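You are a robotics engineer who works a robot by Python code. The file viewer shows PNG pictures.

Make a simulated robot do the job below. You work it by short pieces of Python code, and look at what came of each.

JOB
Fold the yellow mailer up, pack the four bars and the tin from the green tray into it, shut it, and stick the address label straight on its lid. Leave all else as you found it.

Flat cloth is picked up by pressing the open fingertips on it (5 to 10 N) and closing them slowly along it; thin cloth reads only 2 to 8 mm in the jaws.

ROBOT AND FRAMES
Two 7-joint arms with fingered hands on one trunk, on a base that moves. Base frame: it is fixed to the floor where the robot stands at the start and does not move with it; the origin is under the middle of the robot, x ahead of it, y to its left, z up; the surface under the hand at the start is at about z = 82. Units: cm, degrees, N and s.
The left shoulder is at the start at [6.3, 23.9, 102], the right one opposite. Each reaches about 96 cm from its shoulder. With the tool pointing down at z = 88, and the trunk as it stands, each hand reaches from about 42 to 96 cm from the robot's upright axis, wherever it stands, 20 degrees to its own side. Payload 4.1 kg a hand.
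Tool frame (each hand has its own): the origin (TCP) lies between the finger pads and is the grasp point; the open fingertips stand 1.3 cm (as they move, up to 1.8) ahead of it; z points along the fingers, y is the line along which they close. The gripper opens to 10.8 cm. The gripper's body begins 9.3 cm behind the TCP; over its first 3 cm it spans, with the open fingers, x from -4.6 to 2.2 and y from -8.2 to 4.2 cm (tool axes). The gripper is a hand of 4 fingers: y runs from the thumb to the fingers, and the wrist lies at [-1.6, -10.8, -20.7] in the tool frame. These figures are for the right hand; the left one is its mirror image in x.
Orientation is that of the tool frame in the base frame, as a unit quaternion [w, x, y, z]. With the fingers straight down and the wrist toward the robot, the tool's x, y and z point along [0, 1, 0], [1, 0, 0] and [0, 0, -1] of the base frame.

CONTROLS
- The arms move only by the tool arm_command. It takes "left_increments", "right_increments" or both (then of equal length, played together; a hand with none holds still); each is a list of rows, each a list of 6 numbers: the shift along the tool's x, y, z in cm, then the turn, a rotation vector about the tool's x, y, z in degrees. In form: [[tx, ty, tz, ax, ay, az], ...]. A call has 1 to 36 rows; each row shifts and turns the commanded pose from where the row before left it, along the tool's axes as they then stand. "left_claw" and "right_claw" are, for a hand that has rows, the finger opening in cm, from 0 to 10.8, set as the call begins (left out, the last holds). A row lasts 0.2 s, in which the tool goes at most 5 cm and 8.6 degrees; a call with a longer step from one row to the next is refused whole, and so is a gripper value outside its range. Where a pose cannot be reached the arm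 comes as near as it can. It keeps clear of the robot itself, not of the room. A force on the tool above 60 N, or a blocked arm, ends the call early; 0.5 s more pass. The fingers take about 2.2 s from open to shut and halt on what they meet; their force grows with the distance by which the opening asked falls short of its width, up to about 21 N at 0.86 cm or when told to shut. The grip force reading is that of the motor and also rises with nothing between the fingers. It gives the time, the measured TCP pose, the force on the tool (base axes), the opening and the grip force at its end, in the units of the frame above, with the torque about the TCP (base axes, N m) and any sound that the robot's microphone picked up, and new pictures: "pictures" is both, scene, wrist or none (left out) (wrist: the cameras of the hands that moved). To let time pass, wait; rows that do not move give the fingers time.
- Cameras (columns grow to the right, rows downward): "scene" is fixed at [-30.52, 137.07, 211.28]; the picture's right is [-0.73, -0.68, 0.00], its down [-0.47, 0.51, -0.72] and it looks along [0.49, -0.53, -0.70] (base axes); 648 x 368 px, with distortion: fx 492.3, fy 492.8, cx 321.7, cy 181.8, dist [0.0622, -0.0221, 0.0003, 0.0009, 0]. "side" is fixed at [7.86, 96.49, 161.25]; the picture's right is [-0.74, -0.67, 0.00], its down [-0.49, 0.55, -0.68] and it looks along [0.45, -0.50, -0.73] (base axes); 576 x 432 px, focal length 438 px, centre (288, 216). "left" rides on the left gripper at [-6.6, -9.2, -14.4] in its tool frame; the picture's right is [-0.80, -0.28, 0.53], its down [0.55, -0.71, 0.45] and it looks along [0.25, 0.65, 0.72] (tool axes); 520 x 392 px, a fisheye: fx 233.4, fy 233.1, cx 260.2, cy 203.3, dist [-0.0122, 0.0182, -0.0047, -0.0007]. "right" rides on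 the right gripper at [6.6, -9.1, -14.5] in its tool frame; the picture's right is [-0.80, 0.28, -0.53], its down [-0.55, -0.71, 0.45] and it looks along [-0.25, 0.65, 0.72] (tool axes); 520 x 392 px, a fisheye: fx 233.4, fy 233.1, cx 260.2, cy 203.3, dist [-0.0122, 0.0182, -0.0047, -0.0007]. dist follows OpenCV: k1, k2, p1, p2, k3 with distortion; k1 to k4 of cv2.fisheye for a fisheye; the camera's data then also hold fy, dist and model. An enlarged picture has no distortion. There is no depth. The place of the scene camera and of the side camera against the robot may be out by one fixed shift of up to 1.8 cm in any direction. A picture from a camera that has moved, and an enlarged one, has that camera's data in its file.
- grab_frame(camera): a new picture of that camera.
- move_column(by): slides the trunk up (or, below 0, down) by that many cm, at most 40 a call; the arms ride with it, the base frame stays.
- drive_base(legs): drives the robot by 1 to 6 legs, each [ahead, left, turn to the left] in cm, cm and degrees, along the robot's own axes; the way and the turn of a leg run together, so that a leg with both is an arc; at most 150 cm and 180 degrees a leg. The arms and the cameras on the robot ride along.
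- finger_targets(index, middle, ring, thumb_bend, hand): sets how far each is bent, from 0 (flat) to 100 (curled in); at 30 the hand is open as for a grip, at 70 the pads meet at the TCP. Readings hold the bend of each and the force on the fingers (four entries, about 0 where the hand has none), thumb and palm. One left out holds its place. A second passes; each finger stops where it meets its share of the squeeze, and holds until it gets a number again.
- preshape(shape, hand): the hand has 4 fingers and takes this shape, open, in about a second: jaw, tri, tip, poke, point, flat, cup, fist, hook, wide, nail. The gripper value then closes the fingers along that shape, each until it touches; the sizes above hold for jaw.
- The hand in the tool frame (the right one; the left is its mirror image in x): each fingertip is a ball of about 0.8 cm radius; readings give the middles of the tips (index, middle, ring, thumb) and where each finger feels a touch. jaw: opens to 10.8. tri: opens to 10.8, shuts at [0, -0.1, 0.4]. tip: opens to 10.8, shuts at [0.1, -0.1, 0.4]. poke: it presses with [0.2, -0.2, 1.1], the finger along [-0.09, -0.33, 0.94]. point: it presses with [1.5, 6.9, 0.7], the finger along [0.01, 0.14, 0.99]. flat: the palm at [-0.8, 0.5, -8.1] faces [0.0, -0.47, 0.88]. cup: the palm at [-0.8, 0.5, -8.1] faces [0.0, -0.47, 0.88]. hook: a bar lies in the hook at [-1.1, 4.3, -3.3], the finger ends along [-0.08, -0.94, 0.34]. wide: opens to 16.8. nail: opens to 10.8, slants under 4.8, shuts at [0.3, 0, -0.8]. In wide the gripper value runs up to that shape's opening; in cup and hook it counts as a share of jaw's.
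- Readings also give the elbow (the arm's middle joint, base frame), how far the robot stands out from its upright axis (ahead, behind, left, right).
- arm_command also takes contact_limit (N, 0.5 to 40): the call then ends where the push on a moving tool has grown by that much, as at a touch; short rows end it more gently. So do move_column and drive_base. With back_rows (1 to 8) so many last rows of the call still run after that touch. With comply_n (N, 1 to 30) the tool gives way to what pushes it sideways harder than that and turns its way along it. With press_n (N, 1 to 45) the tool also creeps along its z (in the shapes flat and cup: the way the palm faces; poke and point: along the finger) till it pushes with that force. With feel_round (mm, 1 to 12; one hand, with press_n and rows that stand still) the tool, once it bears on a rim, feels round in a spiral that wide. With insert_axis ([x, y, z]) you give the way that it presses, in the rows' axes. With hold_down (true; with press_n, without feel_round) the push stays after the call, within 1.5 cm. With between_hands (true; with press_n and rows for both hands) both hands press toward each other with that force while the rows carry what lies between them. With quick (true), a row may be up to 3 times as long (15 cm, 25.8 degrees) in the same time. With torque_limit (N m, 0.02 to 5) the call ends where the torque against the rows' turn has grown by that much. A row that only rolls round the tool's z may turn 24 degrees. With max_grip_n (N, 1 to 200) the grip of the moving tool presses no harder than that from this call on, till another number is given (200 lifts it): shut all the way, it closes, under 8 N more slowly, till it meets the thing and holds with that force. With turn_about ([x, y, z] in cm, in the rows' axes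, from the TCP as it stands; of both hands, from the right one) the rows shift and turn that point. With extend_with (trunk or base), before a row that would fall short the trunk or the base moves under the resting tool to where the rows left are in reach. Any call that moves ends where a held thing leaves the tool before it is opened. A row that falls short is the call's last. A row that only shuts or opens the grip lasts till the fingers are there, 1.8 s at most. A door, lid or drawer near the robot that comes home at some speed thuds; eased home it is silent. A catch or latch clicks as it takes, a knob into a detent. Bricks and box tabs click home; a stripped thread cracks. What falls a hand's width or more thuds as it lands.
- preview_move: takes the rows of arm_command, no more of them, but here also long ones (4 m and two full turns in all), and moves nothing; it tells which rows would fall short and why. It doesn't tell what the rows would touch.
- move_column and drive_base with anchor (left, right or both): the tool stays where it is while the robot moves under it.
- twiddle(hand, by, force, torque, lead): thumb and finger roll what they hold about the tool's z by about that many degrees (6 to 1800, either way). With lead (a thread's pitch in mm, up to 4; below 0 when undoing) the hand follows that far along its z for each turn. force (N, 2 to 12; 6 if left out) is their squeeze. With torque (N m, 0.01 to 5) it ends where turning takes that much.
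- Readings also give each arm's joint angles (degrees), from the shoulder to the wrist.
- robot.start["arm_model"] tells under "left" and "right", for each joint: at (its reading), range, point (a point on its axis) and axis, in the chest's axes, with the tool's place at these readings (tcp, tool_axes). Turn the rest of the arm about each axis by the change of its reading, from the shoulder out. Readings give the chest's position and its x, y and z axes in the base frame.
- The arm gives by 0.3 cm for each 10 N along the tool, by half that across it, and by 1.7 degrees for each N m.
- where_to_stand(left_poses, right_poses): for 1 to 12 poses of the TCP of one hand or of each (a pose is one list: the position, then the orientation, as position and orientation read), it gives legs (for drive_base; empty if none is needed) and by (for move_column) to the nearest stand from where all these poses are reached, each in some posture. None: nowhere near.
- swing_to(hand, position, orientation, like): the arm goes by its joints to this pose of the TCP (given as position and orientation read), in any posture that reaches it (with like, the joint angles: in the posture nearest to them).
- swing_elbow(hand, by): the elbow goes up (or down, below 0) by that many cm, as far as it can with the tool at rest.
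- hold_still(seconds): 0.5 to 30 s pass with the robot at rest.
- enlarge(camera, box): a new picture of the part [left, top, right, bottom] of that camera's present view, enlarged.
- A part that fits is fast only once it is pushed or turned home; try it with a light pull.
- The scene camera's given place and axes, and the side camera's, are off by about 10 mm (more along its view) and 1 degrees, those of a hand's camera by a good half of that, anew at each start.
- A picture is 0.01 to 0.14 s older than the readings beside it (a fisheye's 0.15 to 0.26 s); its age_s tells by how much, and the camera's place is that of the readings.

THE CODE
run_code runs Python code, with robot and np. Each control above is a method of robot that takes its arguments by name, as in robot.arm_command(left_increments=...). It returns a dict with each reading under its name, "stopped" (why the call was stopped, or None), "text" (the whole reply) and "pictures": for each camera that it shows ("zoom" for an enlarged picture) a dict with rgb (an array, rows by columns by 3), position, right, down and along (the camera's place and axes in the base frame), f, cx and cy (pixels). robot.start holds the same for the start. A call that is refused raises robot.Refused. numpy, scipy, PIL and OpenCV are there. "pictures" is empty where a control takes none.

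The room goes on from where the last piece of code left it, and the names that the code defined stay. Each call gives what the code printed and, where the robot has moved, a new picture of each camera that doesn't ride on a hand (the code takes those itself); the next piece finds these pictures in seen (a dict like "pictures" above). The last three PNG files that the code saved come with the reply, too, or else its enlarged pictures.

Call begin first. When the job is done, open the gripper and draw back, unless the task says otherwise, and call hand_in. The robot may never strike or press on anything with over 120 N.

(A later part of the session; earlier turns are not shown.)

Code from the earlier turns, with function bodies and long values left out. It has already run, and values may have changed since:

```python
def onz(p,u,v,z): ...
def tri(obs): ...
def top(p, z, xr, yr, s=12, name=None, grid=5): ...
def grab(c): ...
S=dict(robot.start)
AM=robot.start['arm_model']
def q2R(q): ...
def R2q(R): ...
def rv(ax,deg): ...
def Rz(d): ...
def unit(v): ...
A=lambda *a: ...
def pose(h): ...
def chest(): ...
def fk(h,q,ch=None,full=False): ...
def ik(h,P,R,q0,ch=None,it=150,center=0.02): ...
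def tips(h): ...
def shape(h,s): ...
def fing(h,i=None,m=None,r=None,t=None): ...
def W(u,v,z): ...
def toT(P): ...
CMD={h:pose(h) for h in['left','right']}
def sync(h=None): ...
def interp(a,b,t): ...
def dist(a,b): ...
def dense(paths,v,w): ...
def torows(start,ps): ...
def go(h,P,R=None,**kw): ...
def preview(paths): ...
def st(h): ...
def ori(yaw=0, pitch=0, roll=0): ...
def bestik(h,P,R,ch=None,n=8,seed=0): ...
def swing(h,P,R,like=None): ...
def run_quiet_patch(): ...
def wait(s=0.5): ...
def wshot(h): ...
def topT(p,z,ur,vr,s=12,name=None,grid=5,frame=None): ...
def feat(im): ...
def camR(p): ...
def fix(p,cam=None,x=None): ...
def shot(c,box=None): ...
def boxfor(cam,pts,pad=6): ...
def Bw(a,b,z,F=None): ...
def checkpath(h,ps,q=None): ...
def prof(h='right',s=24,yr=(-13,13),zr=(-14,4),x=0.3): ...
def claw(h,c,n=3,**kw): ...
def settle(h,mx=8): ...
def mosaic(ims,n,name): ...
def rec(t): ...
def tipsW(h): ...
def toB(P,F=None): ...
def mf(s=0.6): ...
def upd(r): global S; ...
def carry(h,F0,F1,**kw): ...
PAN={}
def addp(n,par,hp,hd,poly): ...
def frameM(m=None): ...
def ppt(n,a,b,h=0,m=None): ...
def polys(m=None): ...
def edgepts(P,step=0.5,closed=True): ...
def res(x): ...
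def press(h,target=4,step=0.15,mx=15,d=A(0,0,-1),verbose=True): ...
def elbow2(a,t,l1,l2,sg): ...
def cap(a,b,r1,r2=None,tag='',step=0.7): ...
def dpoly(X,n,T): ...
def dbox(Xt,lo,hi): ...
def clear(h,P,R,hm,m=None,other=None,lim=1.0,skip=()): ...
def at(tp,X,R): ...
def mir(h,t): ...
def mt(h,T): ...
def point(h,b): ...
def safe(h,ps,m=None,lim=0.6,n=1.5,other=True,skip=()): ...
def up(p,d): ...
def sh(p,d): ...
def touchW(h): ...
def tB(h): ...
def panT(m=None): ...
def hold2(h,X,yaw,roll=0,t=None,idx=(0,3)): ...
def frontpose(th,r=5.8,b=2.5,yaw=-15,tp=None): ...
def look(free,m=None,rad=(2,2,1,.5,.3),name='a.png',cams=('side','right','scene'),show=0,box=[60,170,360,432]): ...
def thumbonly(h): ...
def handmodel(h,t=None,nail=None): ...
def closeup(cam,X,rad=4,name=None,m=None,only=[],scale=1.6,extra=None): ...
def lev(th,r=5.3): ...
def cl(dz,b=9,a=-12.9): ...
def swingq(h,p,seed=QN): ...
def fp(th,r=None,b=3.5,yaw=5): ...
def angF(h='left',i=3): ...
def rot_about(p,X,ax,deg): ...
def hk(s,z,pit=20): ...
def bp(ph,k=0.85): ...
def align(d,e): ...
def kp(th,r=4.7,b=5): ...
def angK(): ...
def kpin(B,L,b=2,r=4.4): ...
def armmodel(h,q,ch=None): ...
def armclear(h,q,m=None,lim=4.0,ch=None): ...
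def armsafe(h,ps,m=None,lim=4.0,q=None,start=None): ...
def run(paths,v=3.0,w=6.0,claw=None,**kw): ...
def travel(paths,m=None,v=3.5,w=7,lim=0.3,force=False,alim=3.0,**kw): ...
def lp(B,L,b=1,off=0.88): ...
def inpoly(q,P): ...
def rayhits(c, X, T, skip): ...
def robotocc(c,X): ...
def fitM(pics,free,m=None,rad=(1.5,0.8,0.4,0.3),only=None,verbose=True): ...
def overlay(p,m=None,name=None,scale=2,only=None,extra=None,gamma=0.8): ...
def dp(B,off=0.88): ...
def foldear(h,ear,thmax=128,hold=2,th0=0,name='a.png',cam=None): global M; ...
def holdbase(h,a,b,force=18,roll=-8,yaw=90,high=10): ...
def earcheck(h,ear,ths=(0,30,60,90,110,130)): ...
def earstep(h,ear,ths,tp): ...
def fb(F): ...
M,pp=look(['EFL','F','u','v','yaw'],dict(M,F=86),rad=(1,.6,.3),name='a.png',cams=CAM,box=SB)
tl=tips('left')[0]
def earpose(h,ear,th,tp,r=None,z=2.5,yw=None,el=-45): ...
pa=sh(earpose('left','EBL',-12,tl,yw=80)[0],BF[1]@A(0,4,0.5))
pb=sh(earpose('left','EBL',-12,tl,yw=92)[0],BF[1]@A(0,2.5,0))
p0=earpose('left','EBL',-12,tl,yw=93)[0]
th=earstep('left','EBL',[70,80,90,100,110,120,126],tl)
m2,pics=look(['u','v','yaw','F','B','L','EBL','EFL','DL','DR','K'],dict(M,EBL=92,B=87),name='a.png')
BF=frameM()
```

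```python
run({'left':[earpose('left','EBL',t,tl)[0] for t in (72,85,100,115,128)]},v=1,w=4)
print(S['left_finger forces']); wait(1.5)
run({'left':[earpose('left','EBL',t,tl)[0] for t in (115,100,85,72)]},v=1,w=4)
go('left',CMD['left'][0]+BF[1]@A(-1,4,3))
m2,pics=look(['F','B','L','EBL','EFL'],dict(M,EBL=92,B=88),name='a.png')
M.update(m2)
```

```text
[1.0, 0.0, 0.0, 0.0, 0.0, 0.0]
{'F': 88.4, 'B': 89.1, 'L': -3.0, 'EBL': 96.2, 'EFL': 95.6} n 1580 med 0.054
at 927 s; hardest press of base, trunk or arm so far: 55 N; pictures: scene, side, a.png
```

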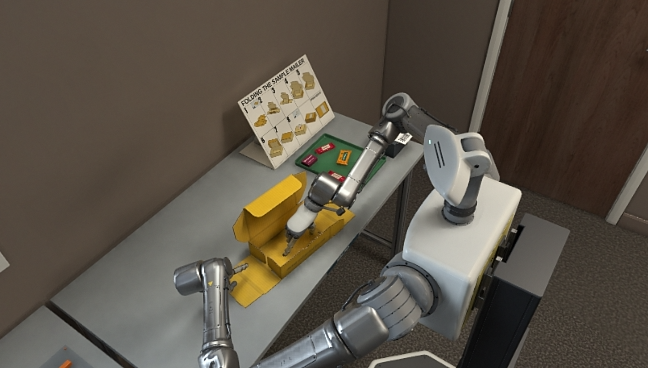

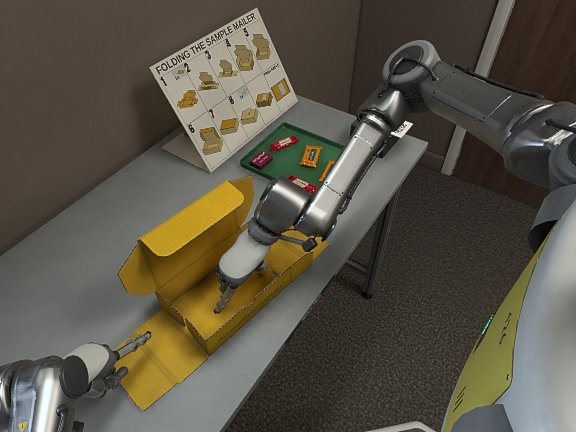

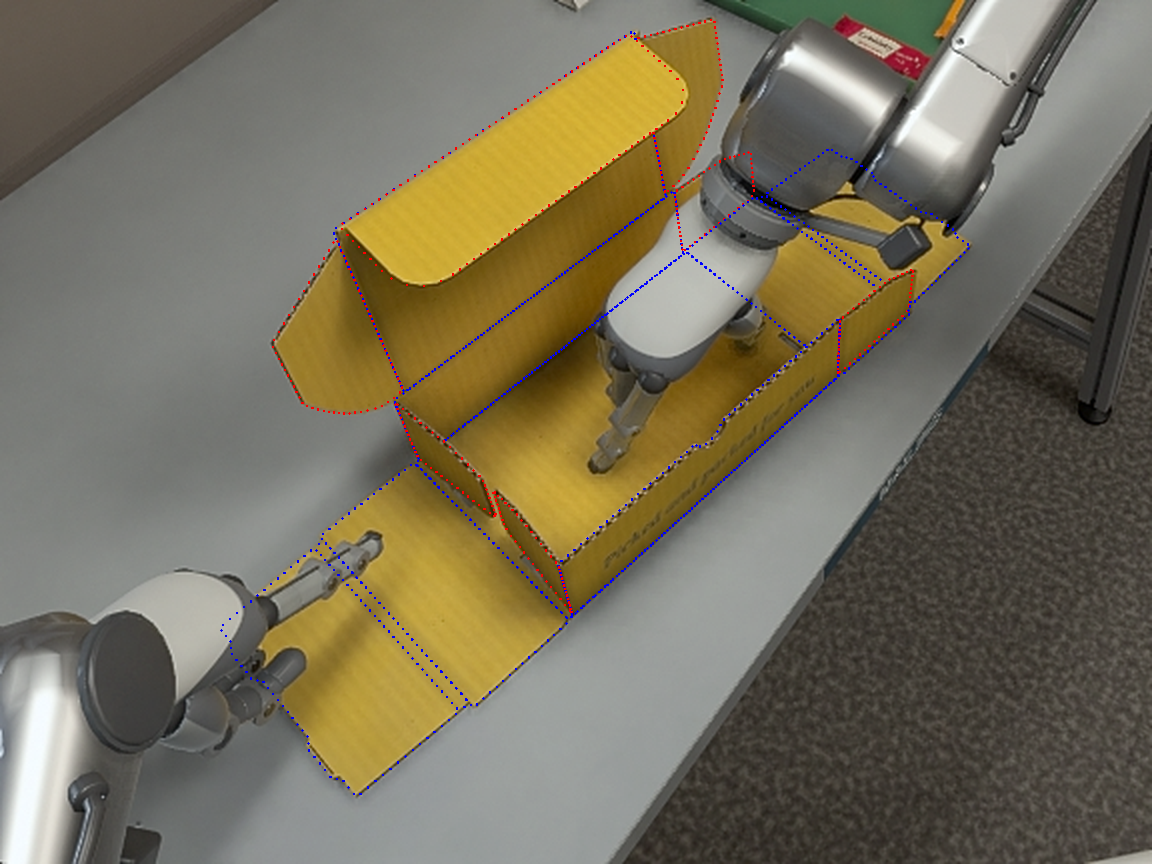

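```python
go('right',CMD['right'][0]+A(0,0,2.0),v=0.5); sync('right')
pr0=CMD['right']
travel({'right':[sh(pr0,BF[1]@A(-0.7,0,6)),sh(pr0,BF[1]@A(-1.5,-3,12)),sh(pr0,BF[1]@A(-4,-22,14))]})
pl0=CMD['left']
travel({'left':[sh(pl0,BF[1]@A(-5,4,12))]})
tr=point('right',0); print(tr)
shape('left','tip'); claw('left',10.8); settle('left'); print(tips('left'))
m2,pics=look(['u','v','yaw','F','B','L'],name='a.png'); M.update(m2); BF=frameM(); Y=M['yaw']
st('left'); st('right')
for ear in('EFR','EBR'):
    for th in (-10,0,30,60,90,110,130):
        (P,R),mm=earpose('right',ear,th,tr); print(ear,th,clear('right',P,R,handmodel('right'),mm,None,0.8),checkpath('right',[(P,R)]))
```

```text
[ 1.33 10.48 -2.75]
[[-0.07  5.93  0.36]
 [ 1.   -0.36 -5.07]
 [ 2.72 -0.84 -6.04]
 [ 0.63 -6.12  0.28]]
{'u': 16.1, 'v': -3.5, 'yaw': -9.3, 'F': 88.8, 'B': 88.7, 'L': -2.6} n 1956 med 0.045
left uvz [14.94 29.12 97.53] err [ 0.    0.02 -0.03] F [ 0.4 -1.1 -0.5] ff [0.1, 0.0, 0.0, 0.0, 0.1, 0.0] q [38, 69, -32, 116, 95, -71, -28]
right uvz [  6.35 -26.79  97.99] err [-0.17 -0.01 -0.14] F [0.9 0.2 0. ] ff [0.0, 0.0, 0.1, 0.1, 0.1, 0.1] q [101, 90, -124, 138, 89, -18, -22]
EFR -10 {'EFR:idx': -0.1, 'EFR:idxtip': -0.1} [([60, 83, -103, 131, 59, -20, -1], np.float64(0.0), np.float64(0.0), 13, [-17.0, -59.0, 125.0])]
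EFR 0 {'EFR:idx': 0.1, 'EFR:idxtip': 0.0} [([61, 83, -104, 129, 63, -20, -4], np.float64(0.0), np.float64(0.0), 15, [-16.0, -59.0, 126.0])]
EFR 30 {'EFR:idx': 0.6, 'EFR:idxtip': 0.0} [([66, 80, -104, 124, 78, -20, -17], np.float64(0.0), np.float64(0.0), 20, [-14.0, -57.0, 126.0])]
EFR 60 {'EFR:idxtip': 0.0} [([69, 75, -103, 120, 87, -22, -24], np.float64(0.0), np.float64(0.0), 24, [-11.0, -56.0, 126.0])]
EFR 90 {'EFR:idxtip': 0.0} [([70, 72, -103, 118, 87, -23, -22], np.float64(0.0), np.float64(0.0), 26, [-9.0, -55.0, 125.0])]
EFR 110 {'EFR:idxtip': 0.0} [([71, 70, -104, 118, 82, -23, -16], np.float64(0.0), np.float64(0.0), 26, [-8.0, -54.0, 125.0])]
EFR 130 {'EFR:idx': 0.7, 'EFR:idxtip': 0.0} [([70, 69, -104, 120, 76, -23, -10], np.float64(0.0), np.float64(0.0), 24, [-8.0, -53.0, 124.0])]
EBR -10 {'EBR:idx': -0.1, 'EBR:idxtip': -0.1} [([62, 60, -78, 80, 119, -54, -70], np.float64(0.0), np.float64(0.0), 45, [-5.0, -50.0, 119.0])]
EBR 0 {'EBR:idx': 0.1, 'EBR:idxtip': 0.0} [([62, 62, -79, 83, 119, -52, -69], np.float64(0.0), np.float64(0.0), 45, [-6.0, -51.0, 119.0])]
EBR 30 {'EBR:idx': 0.4, 'EBR:idxtip': 0.0} [([65, 70, -90, 102, 109, -33, -46], np.float64(0.0), np.float64(0.0), 42, [-9.0, -54.0, 123.0])]
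EBR 60 {'EBR:idx': 0.7, 'EBR:idxtip': 0.0} [([66, 74, -101, 116, 70, -20, 2], np.float64(0.0), np.float64(0.0), 28, [-11.0, -56.0, 124.0])]
EBR 90 {'EBR:idxtip': 0.0} [([61, 73, -97, 120, 52, -25, 21], np.float64(0.0), np.float64(0.0), 24, [-12.0, -56.0, 122.0])]
EBR 110 {'EBR:idxtip': 0.0} [([61, 71, -96, 120, 50, -26, 24], np.float64(0.0), np.float64(0.0), 24, [-11.0, -55.0, 121.0])]
EBR 130 {'EBR:idxtip': 0.0} [([62, 69, -96, 119, 50, -27, 25], np.float64(0.0), np.float64(0.0), 25, [-9.0, -54.0, 121.0])]
at 940 s; hardest press of base, trunk or arm so far: 55 N; pictures: scene, side, a.png
```

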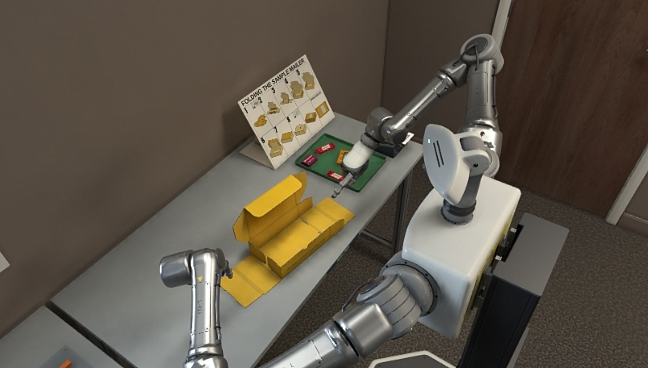

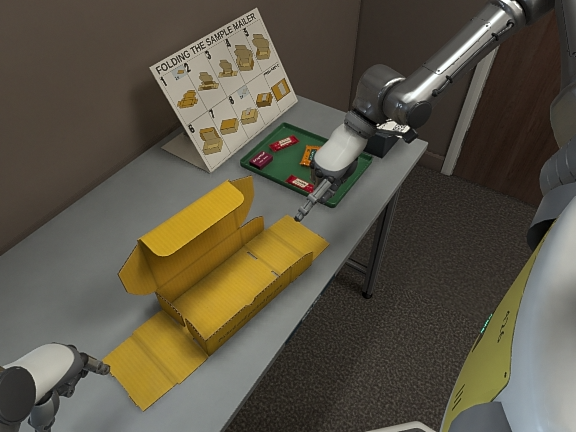

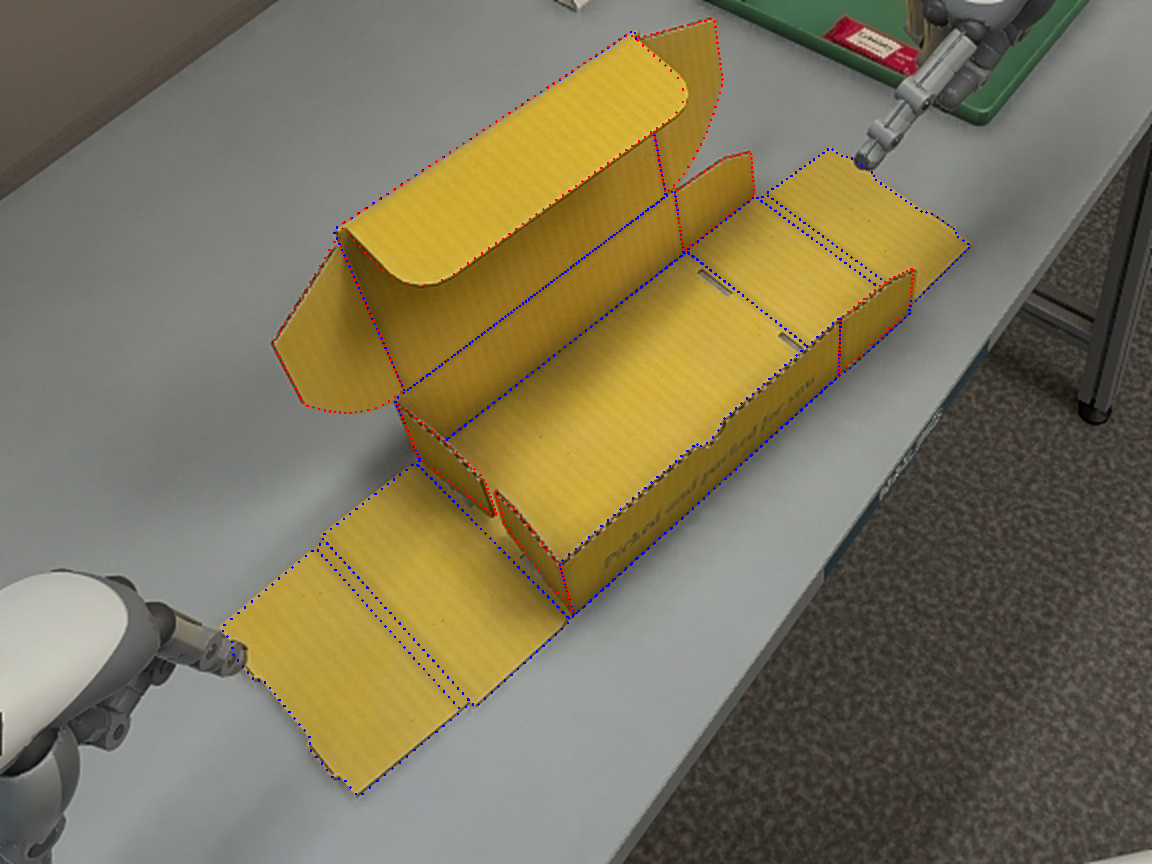

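```python
hpL=holdbase('left',-2.0,1.5,18,roll=-10)
st('left'); print(tB('left'))
p0=earpose('right','EFR',-12,tr)[0]
travel({'right':[up(p0,8),p0]},v=2,lim=0.2)
th=earstep('right','EFR',[5,15,25,35,45,60],tr)
m2,pics=look(['F','EFR'],dict(M,EFR=th-8,F=92),name='a.png',cams=('side','left','scene'))
st('left'); st('right')
```

```text
press left [13.98 -1.76 82.17] [8.4, 0.0, 0.0, 0.1, 10.7, 0.1] [-1.7, -1.1, 18.9]
left uvz [13.86 -1.74 82.98] err [-0.12  0.02  0.81] F [-1.8 -0.8 18.9] ff [8.4, 0.0, 0.0, 0.1, 10.7, 0.1] q [43, 32, -58, 109, 61, -60, -28]
[[-2.1, -4.65, 82.29], None, None, [-2.18, 8.32, 82.16]]
5 [0.2, 0.1, 0.0, 0.1, 0.2, 0.0] [[-7.0, -16.91, 84.44]] [ -7.7 -17.   84.4]
15 [0.9, 0.1, 0.0, 0.0, 0.0, 0.0] [[-6.34, -16.3, 84.61]] [ -6.8 -16.8  84.7]
25 [1.1, 0.1, 0.0, 0.0, 0.0, 0.0] [[-5.54, -16.03, 84.24]] [ -5.9 -16.9  84.1]
35 [1.0, 0.0, 0.0, 0.0, 0.1, 0.0] [[-4.95, -15.0, 84.67]] [ -5.3 -16.   84.8]
45 [0.8, 0.0, 0.0, 0.0, 0.1, 0.0] [[-3.89, -14.33, 84.92]] [ -4.4 -15.2  84.9]
60 [0.9, 0.1, 0.0, 0.0, 0.0, 0.0] [[-3.34, -13.45, 84.74]] [ -3.8 -14.2  84.7]
{'F': 93.7, 'EFR': 62.5} n 1394 med 0.052
left uvz [13.85 -1.8  82.98] err [-0.13 -0.04  0.81] F [-1.  -0.5 17.7] ff [6.2, 0.0, 0.0, 0.0, 11.8, 0.0] q [43, 32, -58, 109, 61, -61, -28]
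right uvz [  9.05 -27.98  82.4 ] err [ 0.09  0.04 -0.07] F [-0.2 -0.9  0.2] ff [0.9, 0.1, 0.0, 0.0, 0.0, 0.0] q [80, 73, -118, 120, 88, -14, -23]
at 959 s; hardest press of base, trunk or arm so far: 55 N; pictures: scene, side, a.png
```

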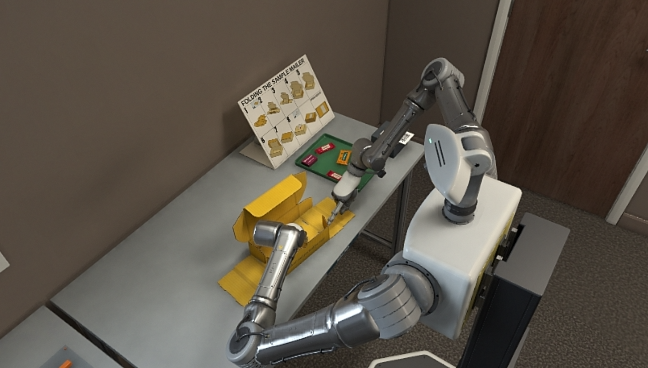

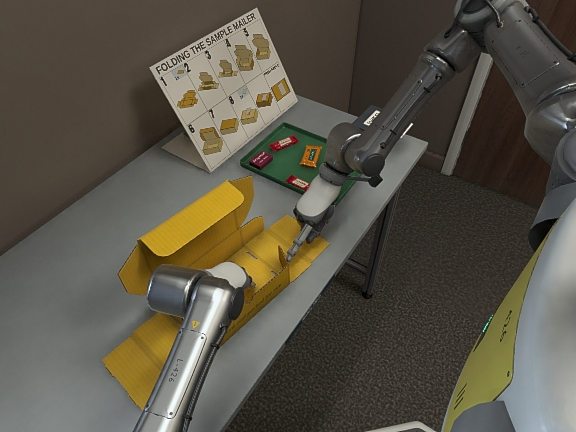

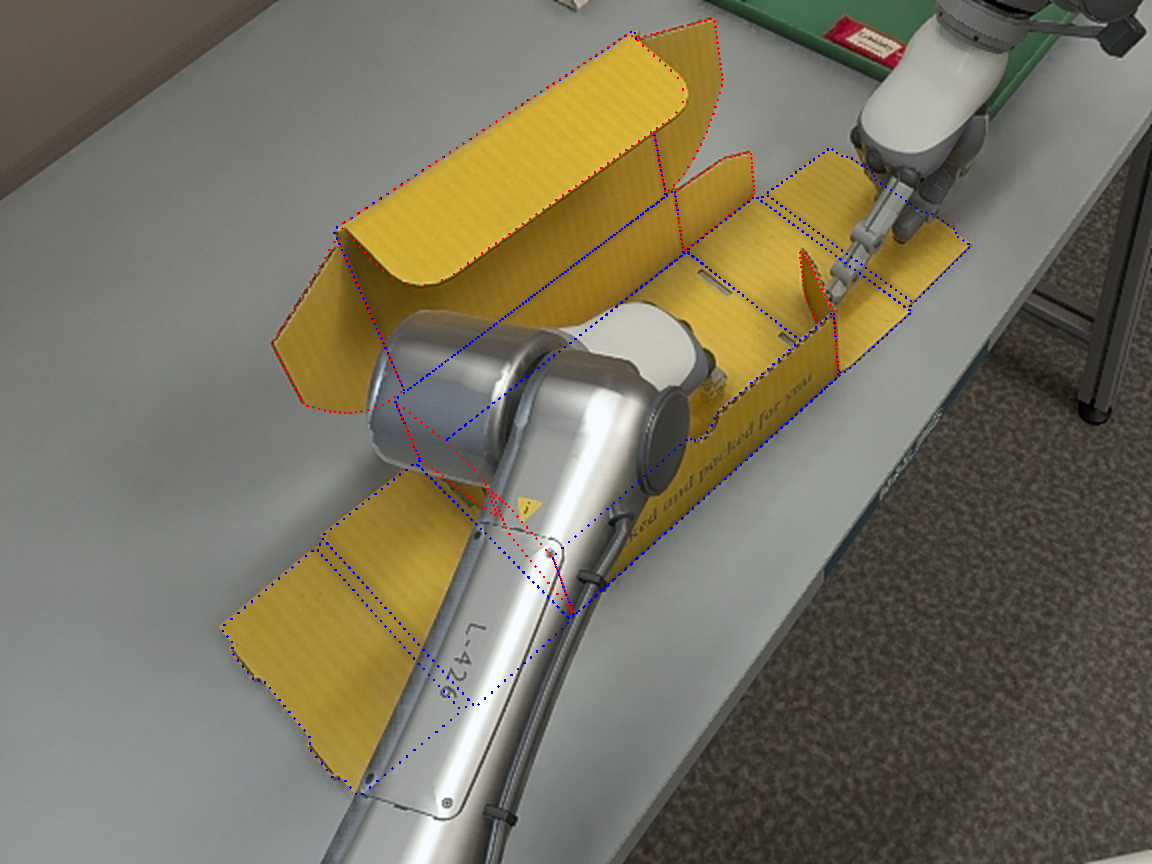

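```python
th=earstep('right','EFR',[72,84,96,108,118,125],tr)
m2,pics=look(['F','EFR'],dict(M,EFR=th,F=89),name='b.png',cams=('side','left','scene'))
run({'right':[earpose('right','EFR',t,tr)[0] for t in (115,100,85,70)]},v=1,w=4)
go('right',CMD['right'][0]+BF[1]@A(0,-3,2))
m2,pics=look(['F','EFR'],dict(M,EFR=92,F=89),name='a.png',cams=('side','left','scene'))
st('left'); st('right')
```

```text
72 [0.5, 0.0, 0.0, 0.1, 0.0, 0.0] [[-1.62, -13.08, 84.32]] [ -2.3 -13.8  84.4]
84 [0.7, 0.0, 0.0, 0.0, 0.0, 0.1] [[-1.79, -12.1, 84.04]] [ -2.2 -12.9  84.1]
96 [0.9, 0.0, 0.1, 0.1, 0.1, 0.0] [[-3.06, -10.64, 84.38]] [ -2.5 -11.5  84.6]
108 [0.9, 0.1, 0.0, 0.0, 0.0, 0.1] [[-2.64, -9.84, 84.26]] [ -2.2 -10.7  84.4]
118 [0.7, 0.0, 0.0, 0.1, 0.0, 0.1] [[-2.46, -8.92, 84.15]] [-2.1 -9.8 84.4]
125 [0.7, 0.0, 0.1, 0.0, 0.0, 0.1] [[-2.54, -8.43, 84.36]] [-2.2 -9.2 84.5]
{'F': 90.2, 'EFR': 121.7} n 1374 med 0.057
{'F': 89.8, 'EFR': 85.4} n 1449 med 0.061
left uvz [13.87 -1.77 82.98] err [-0.12 -0.01  0.81] F [-1.5 -1.4 18.1] ff [5.7, 0.0, 0.1, 0.0, 11.9, 0.1] q [44, 32, -58, 109, 61, -61, -28]
right uvz [  9.42 -30.24  84.35] err [ 0.2   0.1  -0.13] F [ 0.5 -0.1  1. ] ff [0.1, 0.0, 0.0, 0.1, 0.1, 0.0] q [79, 78, -112, 119, 103, -20, -38]
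at 969 s; hardest press of base, trunk or arm so far: 55 N; pictures: scene, side, b.png, a.png
```

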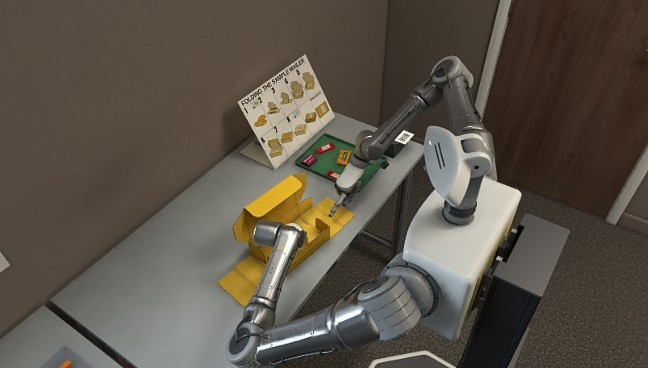

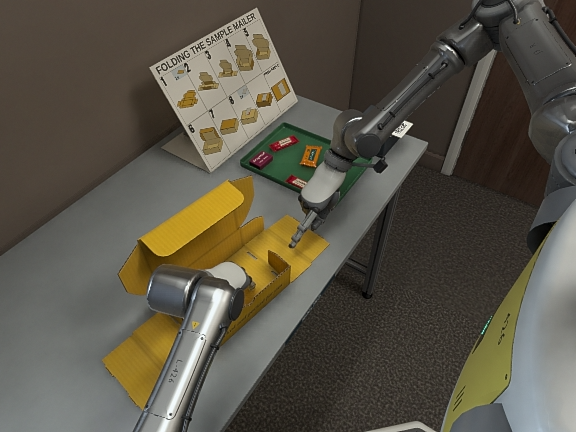

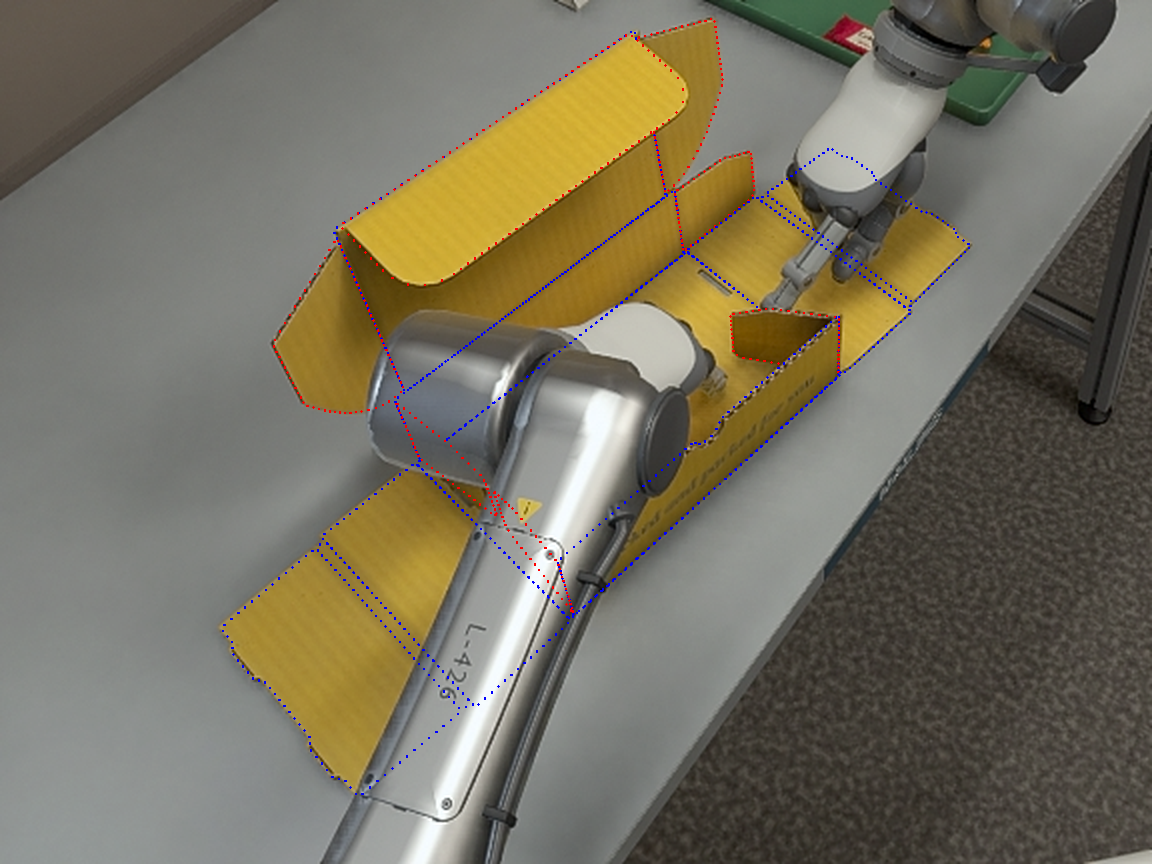

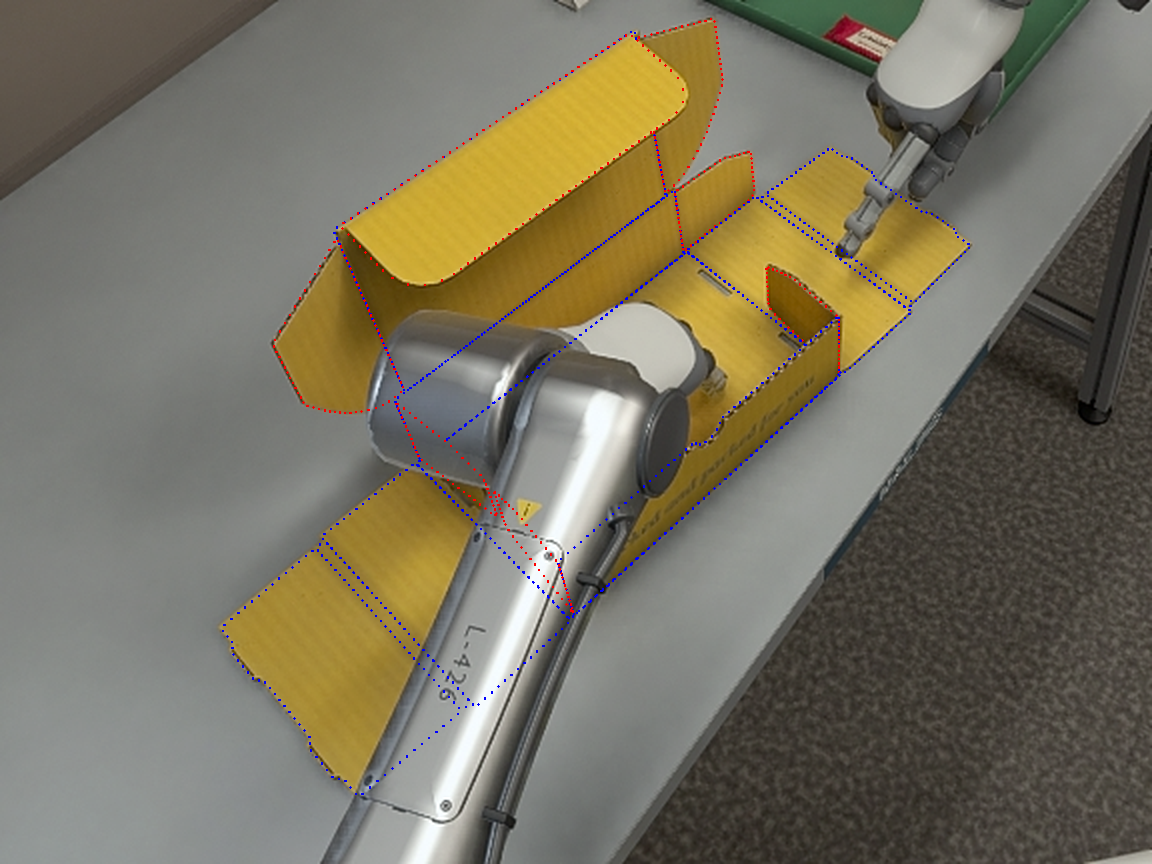

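```python
run({'right':[earpose('right','EFR',t,tr)[0] for t in (70,85,100,115,128)]},v=1,w=4)
print(S['right_finger forces']); wait(0.8)
run({'right':[earpose('right','EFR',t,tr)[0] for t in (115,100,85,70)]},v=1,w=4)
go('right',CMD['right'][0]+BF[1]@A(0,-4,2))
m2,pics=look(['F','EFR'],dict(M,EFR=92,F=89),name=None,cams=('side','left','scene')); M.update(m2)
p0=earpose('right','EBR',-12,tr)[0]
pa=sh(p0,BF[1]@A(0,-4,1.5))
travel({'right':[sh(CMD['right'],BF[1]@A(0,-2,1)),sh(pa,BF[1]@A(-3,0,1)),pa,p0]},v=2,lim=0.2)
th=earstep('right','EBR',[5,15,25,35,45,60],tr)
m2,pics=look(['B','L','EBR'],dict(M,EBR=th-8,B=92),name='a.png',cams=('side','left','scene'))
st('left'); st('right')
```

```text
[1.1, 0.0, 0.1, 0.1, 0.0, 0.0]
{'F': 89.7, 'EFR': 92.2} n 1457 med 0.059
5 [0.4, 0.0, 0.0, 0.0, 0.1, 0.0] [[7.05, -17.01, 84.53]] [  7.8 -17.1  84.5]
15 [0.7, 0.0, 0.1, 0.1, 0.0, 0.0] [[6.27, -16.71, 84.41]] [  6.8 -17.   84.4]
25 [1.2, 0.0, 0.1, 0.0, 0.0, 0.0] [[5.37, -15.92, 84.1]] [  5.7 -16.7  84.1]
35 [1.1, 0.0, 0.1, 0.0, 0.0, 0.0] [[4.54, -15.64, 83.86]] [  4.9 -16.4  84. ]
45 [1.1, 0.1, 0.0, 0.0, 0.1, 0.0] [[4.06, -14.98, 83.75]] [  4.3 -16.   83.9]
60 [0.7, 0.1, 0.0, 0.0, 0.0, 0.1] [[2.65, -14.12, 83.88]] [  2.9 -15.   84. ]
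{'B': 91.1, 'L': -2.0, 'EBR': 61.3} n 1427 med 0.06
left uvz [13.8  -1.69 83.03] err [-0.19  0.07  0.86] F [-1.   1.8 18.9] ff [6.0, 0.0, 0.0, 0.1, 13.0, 0.0] q [44, 32, -58, 110, 61, -62, -27]
right uvz [ 12.89 -28.51  82.46] err [-0.05 -0.09 -0.01] F [ 0.4 -0.5  0. ] ff [0.7, 0.1, 0.0, 0.0, 0.0, 0.1] q [102, 56, -148, 115, 119, 10, -28]
at 986 s; hardest press of base, trunk or arm so far: 55 N; pictures: scene, side, a.png
```

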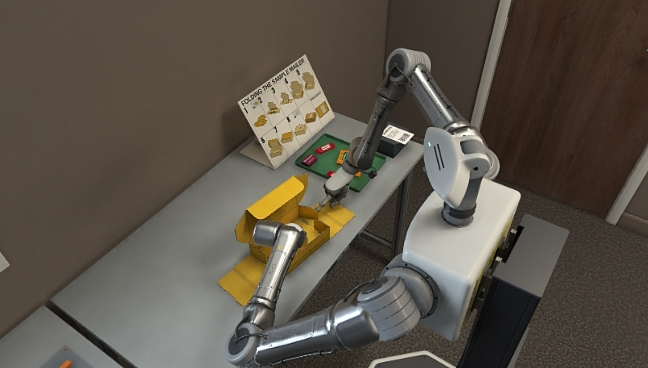

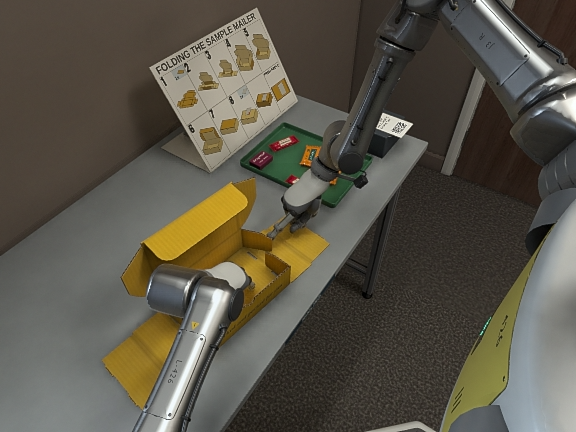

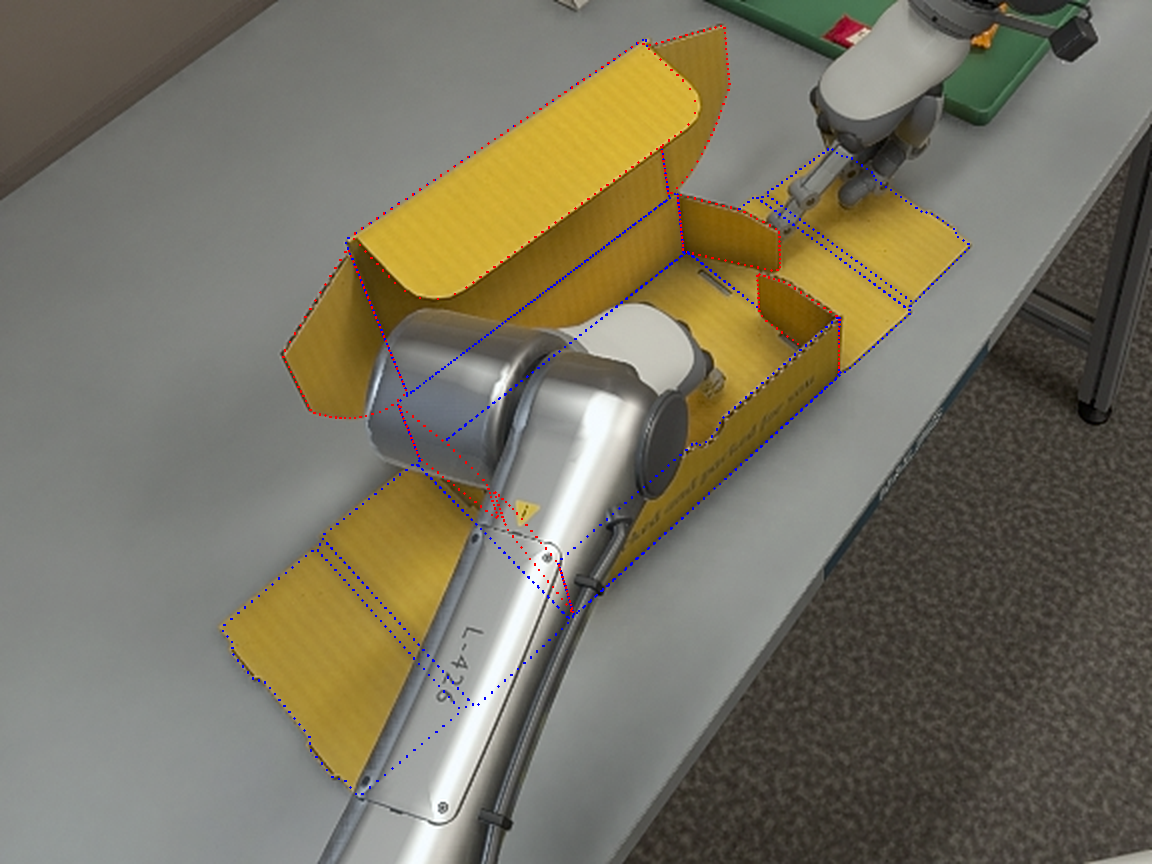

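```python
print(preview({'right':[earpose('right','EBR',t,tr)[0] for t in (72,90,110,128)]}))
th=earstep('right','EBR',[72,84,96,108,118,128],tr)
m2,pics=look(['B','L','EBR'],dict(M,EBR=th,B=89),name='b.png',cams=('side','left','scene'))
run({'right':[earpose('right','EBR',t,tr)[0] for t in (115,100,85,70)]},v=1,w=4)
go('right',CMD['right'][0]+BF[1]@A(-1,-3,2))
m2,pics=look(['u','v','yaw','F','B','L','EBR','EFR'],dict(M,EBR=92,B=89),name='a.png',cams=('side','left','scene'))
st('left'); st('right')
```

```text
every row is in reach
right fingertips at the last pose, as now bent (base frame): [[52.6, 60.0, 84.7], [50.1, 49.0, 88.5], [51.4, 48.1, 89.5], [49.8, 53.6, 85.3]]
72 [0.9, 0.0, 0.1, 0.1, 0.0, 0.1] [[2.21, -12.58, 84.22]] [  2.3 -13.6  84.5]
84 [0.8, 0.1, 0.0, 0.0, 0.1, 0.0] [[2.4, -11.46, 84.52]] [  2.6 -12.4  84.6]
96 [0.9, 0.0, 0.1, 0.0, 0.0, 0.0] [[2.53, -10.99, 84.32]] [  2.6 -11.9  84.5]
108 [0.7, 0.0, 0.1, 0.1, 0.1, 0.0] [[2.03, -10.0, 83.94]] [  2.1 -10.9  84.2]
118 [0.9, 0.1, 0.0, 0.1, 0.0, 0.0] [[3.41, -9.29, 84.4]] [ 2.8 -9.9 84.6]
128 [1.1, 0.0, 0.0, 0.0, 0.0, 0.0] [[3.77, -8.73, 84.02]] [ 3.  -9.2 84.1]
{'B': 90.0, 'L': -3.4, 'EBR': 124.5} n 1435 med 0.117
{'u': 16.2, 'v': -3.5, 'yaw': -9.5, 'F': 88.8, 'B': 90.1, 'L': -3.3, 'EBR': 86.5, 'EFR': 92.5} n 1467 med 0.067
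left uvz [13.8  -1.69 83.03] err [-0.19  0.07  0.86] F [-0.9  0.2 20.1] ff [5.9, 0.0, 0.0, 0.0, 13.8, 0.0] q [44, 32, -58, 110, 61, -61, -27]
right uvz [ 10.46 -30.13  84.31] err [ 0.1  -0.07 -0.18] F [ 0.  -0.6  0.6] ff [0.0, 0.1, 0.0, 0.0, 0.1, 0.0] q [105, 61, -148, 119, 135, 9, -42]
at 997 s; hardest press of base, trunk or arm so far: 55 N; pictures: scene, side, b.png, a.png
```

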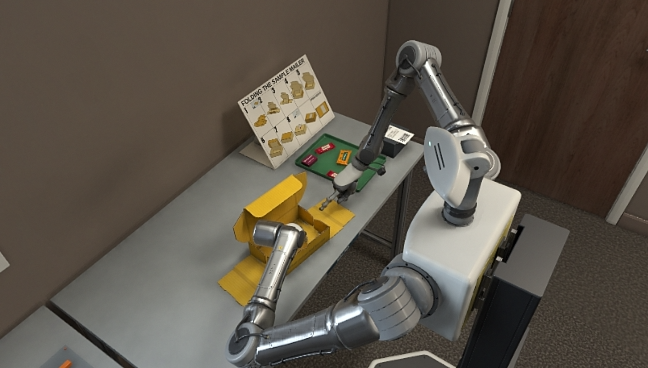

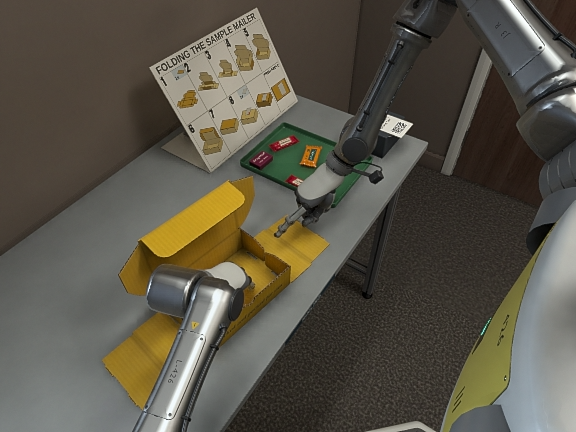

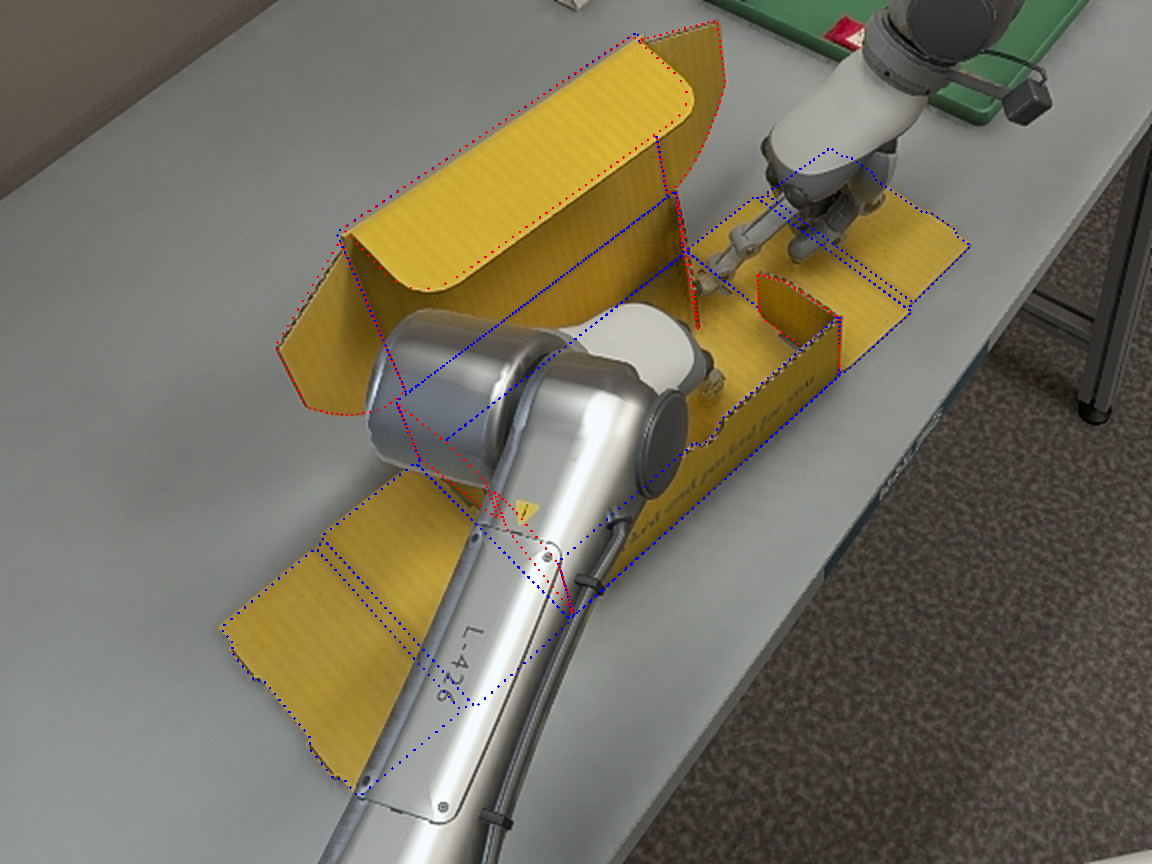

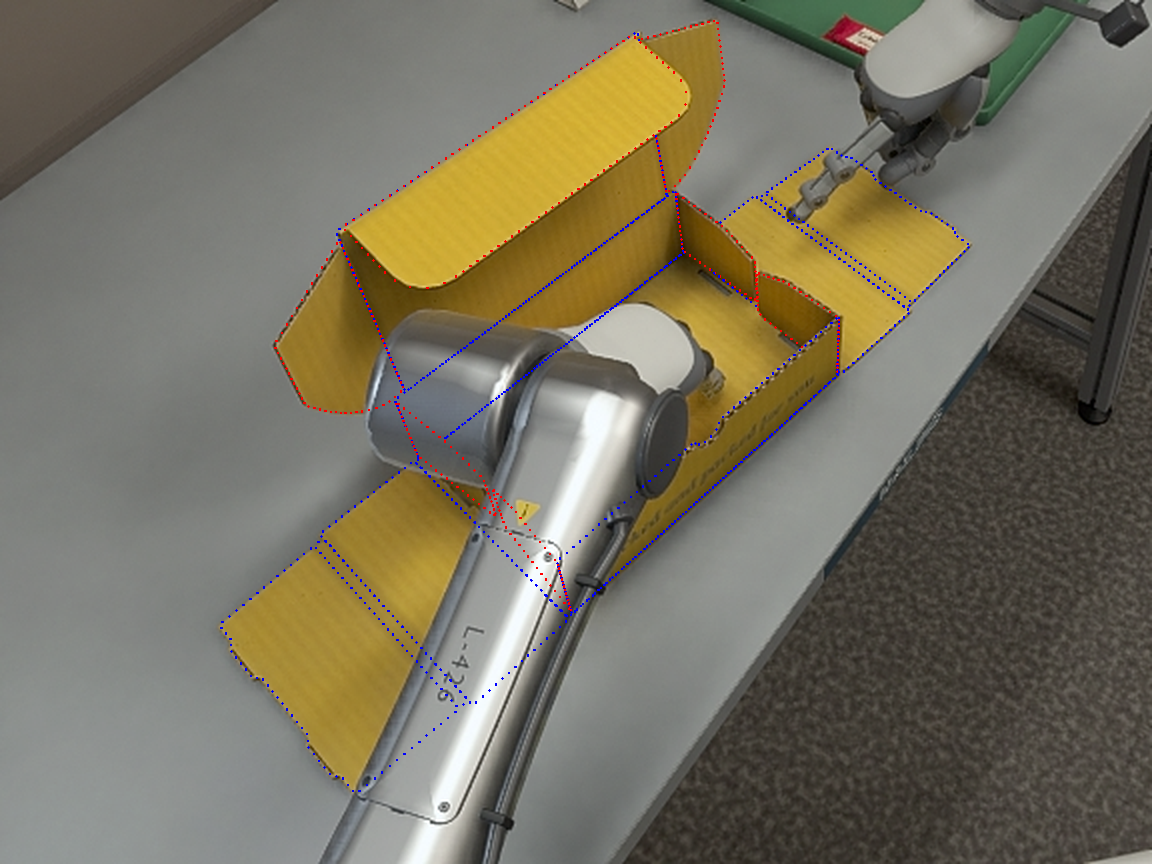

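```python
M.update({k:m2[k] for k in('F','B','L','EBR','EFR')})
run({'right':[earpose('right','EBR',t,tr)[0] for t in (70,85,100,115,129)]},v=1,w=4)
print(S['right_finger forces']); wait(0.8)
run({'right':[earpose('right','EBR',t,tr)[0] for t in (115,100,85,70)]},v=1,w=4)
travel({'right':[sh(CMD['right'],BF[1]@A(-1,-4,3)),sh(CMD['right'],BF[1]@A(0,-8,12))]})
m2,pics=look(['u','v','yaw','F','B','L','EBR','EFR','DR'],dict(M,EBR=92),name='a.png',cams=('side','left','right','scene')); M.update(m2); BF=frameM(); Y=M['yaw']
overlay(pics[2],M,'b.png')
st('left'); st('right')
for n in ('SR','TR','IR','EFR','DR','K','F'): print(n,np.round(PAN[n][3][:,:2],2).tolist())
print(AM['right']['range'])
```

```text
[0.8, 0.1, 0.1, 0.1, 0.1, 0.0]
{'u': 16.2, 'v': -3.6, 'yaw': -9.5, 'F': 88.4, 'B': 90.0, 'L': -3.9, 'EBR': 92.9, 'EFR': 92.0, 'DR': 1.9} n 2128 med 0.076
left uvz [13.81 -1.68 83.03] err [-0.17  0.08  0.86] F [-1.6  1.7 19.9] ff [6.0, 0.0, 0.0, 0.1, 13.6, 0.0] q [44, 32, -58, 109, 61, -61, -28]
right uvz [ 10.62 -35.26  94.31] err [ 0.12 -0.11 -0.09] F [ 0.1  0.5 -0.5] ff [0.0, 0.0, 0.0, 0.0, 0.0, 0.0] q [116, 79, -146, 122, 126, -11, -38]
SR [[-7.55, -11.55], [7.55, -11.55], [7.55, -18.45], [-7.55, -18.45]]
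TR [[-7.15, -18.45], [7.15, -18.45], [7.15, -19.1], [-7.15, -19.1]]
IR [[-7.15, -19.1], [7.15, -19.1], [6.85, -25.65], [5.4, -25.65], [5.2, -26.0], [2.65, -26.0], [2.45, -25.65], [-2.45, -25.65], [-2.65, -26.0], [-5.2, -26.0], [-5.4, -25.65], [-6.85, -25.65]]
EFR [[-7.75, -11.25], [-14.05, -11.25], [-13.75, -15.7], [-12.45, -18.3], [-8.1, -18.3], [-7.75, -17.9]]
DR [[14.55, -10.5], [28.1, -10.5], [26.0, -16.4], [20.6, -16.4], [18.7, -15.4], [17.2, -14.4], [16.1, -13.4], [15.2, -12.4], [14.75, -11.5]]
K [[28.75, -10.1], [28.75, 10.1], [32.65, 10.1], [33.53, 9.92], [34.28, 9.43], [34.77, 8.68], [34.95, 7.8], [34.95, -7.8], [34.77, -8.68], [34.28, -9.43], [33.53, -9.92], [32.65, -10.1]]
F [[-7.45, -11.25], [-7.45, 11.25], [-14.25, 11.25], [-14.25, 1.02], [-13.74, 0.88], [-13.37, 0.51], [-13.23, 0.0], [-13.37, -0.51], [-13.74, -0.88], [-14.25, -1.02], [-14.25, -11.25]]
[[-66.0, 170.0], [-23.0, 147.0], [-147.0, 147.0], [2.0, 144.0], [-164.0, 164.0], [-115.0, 115.0], [-172.0, 172.0]]
at 1004 s; hardest press of base, trunk or arm so far: 55 N; pictures: scene, side, a.png, b.png
```

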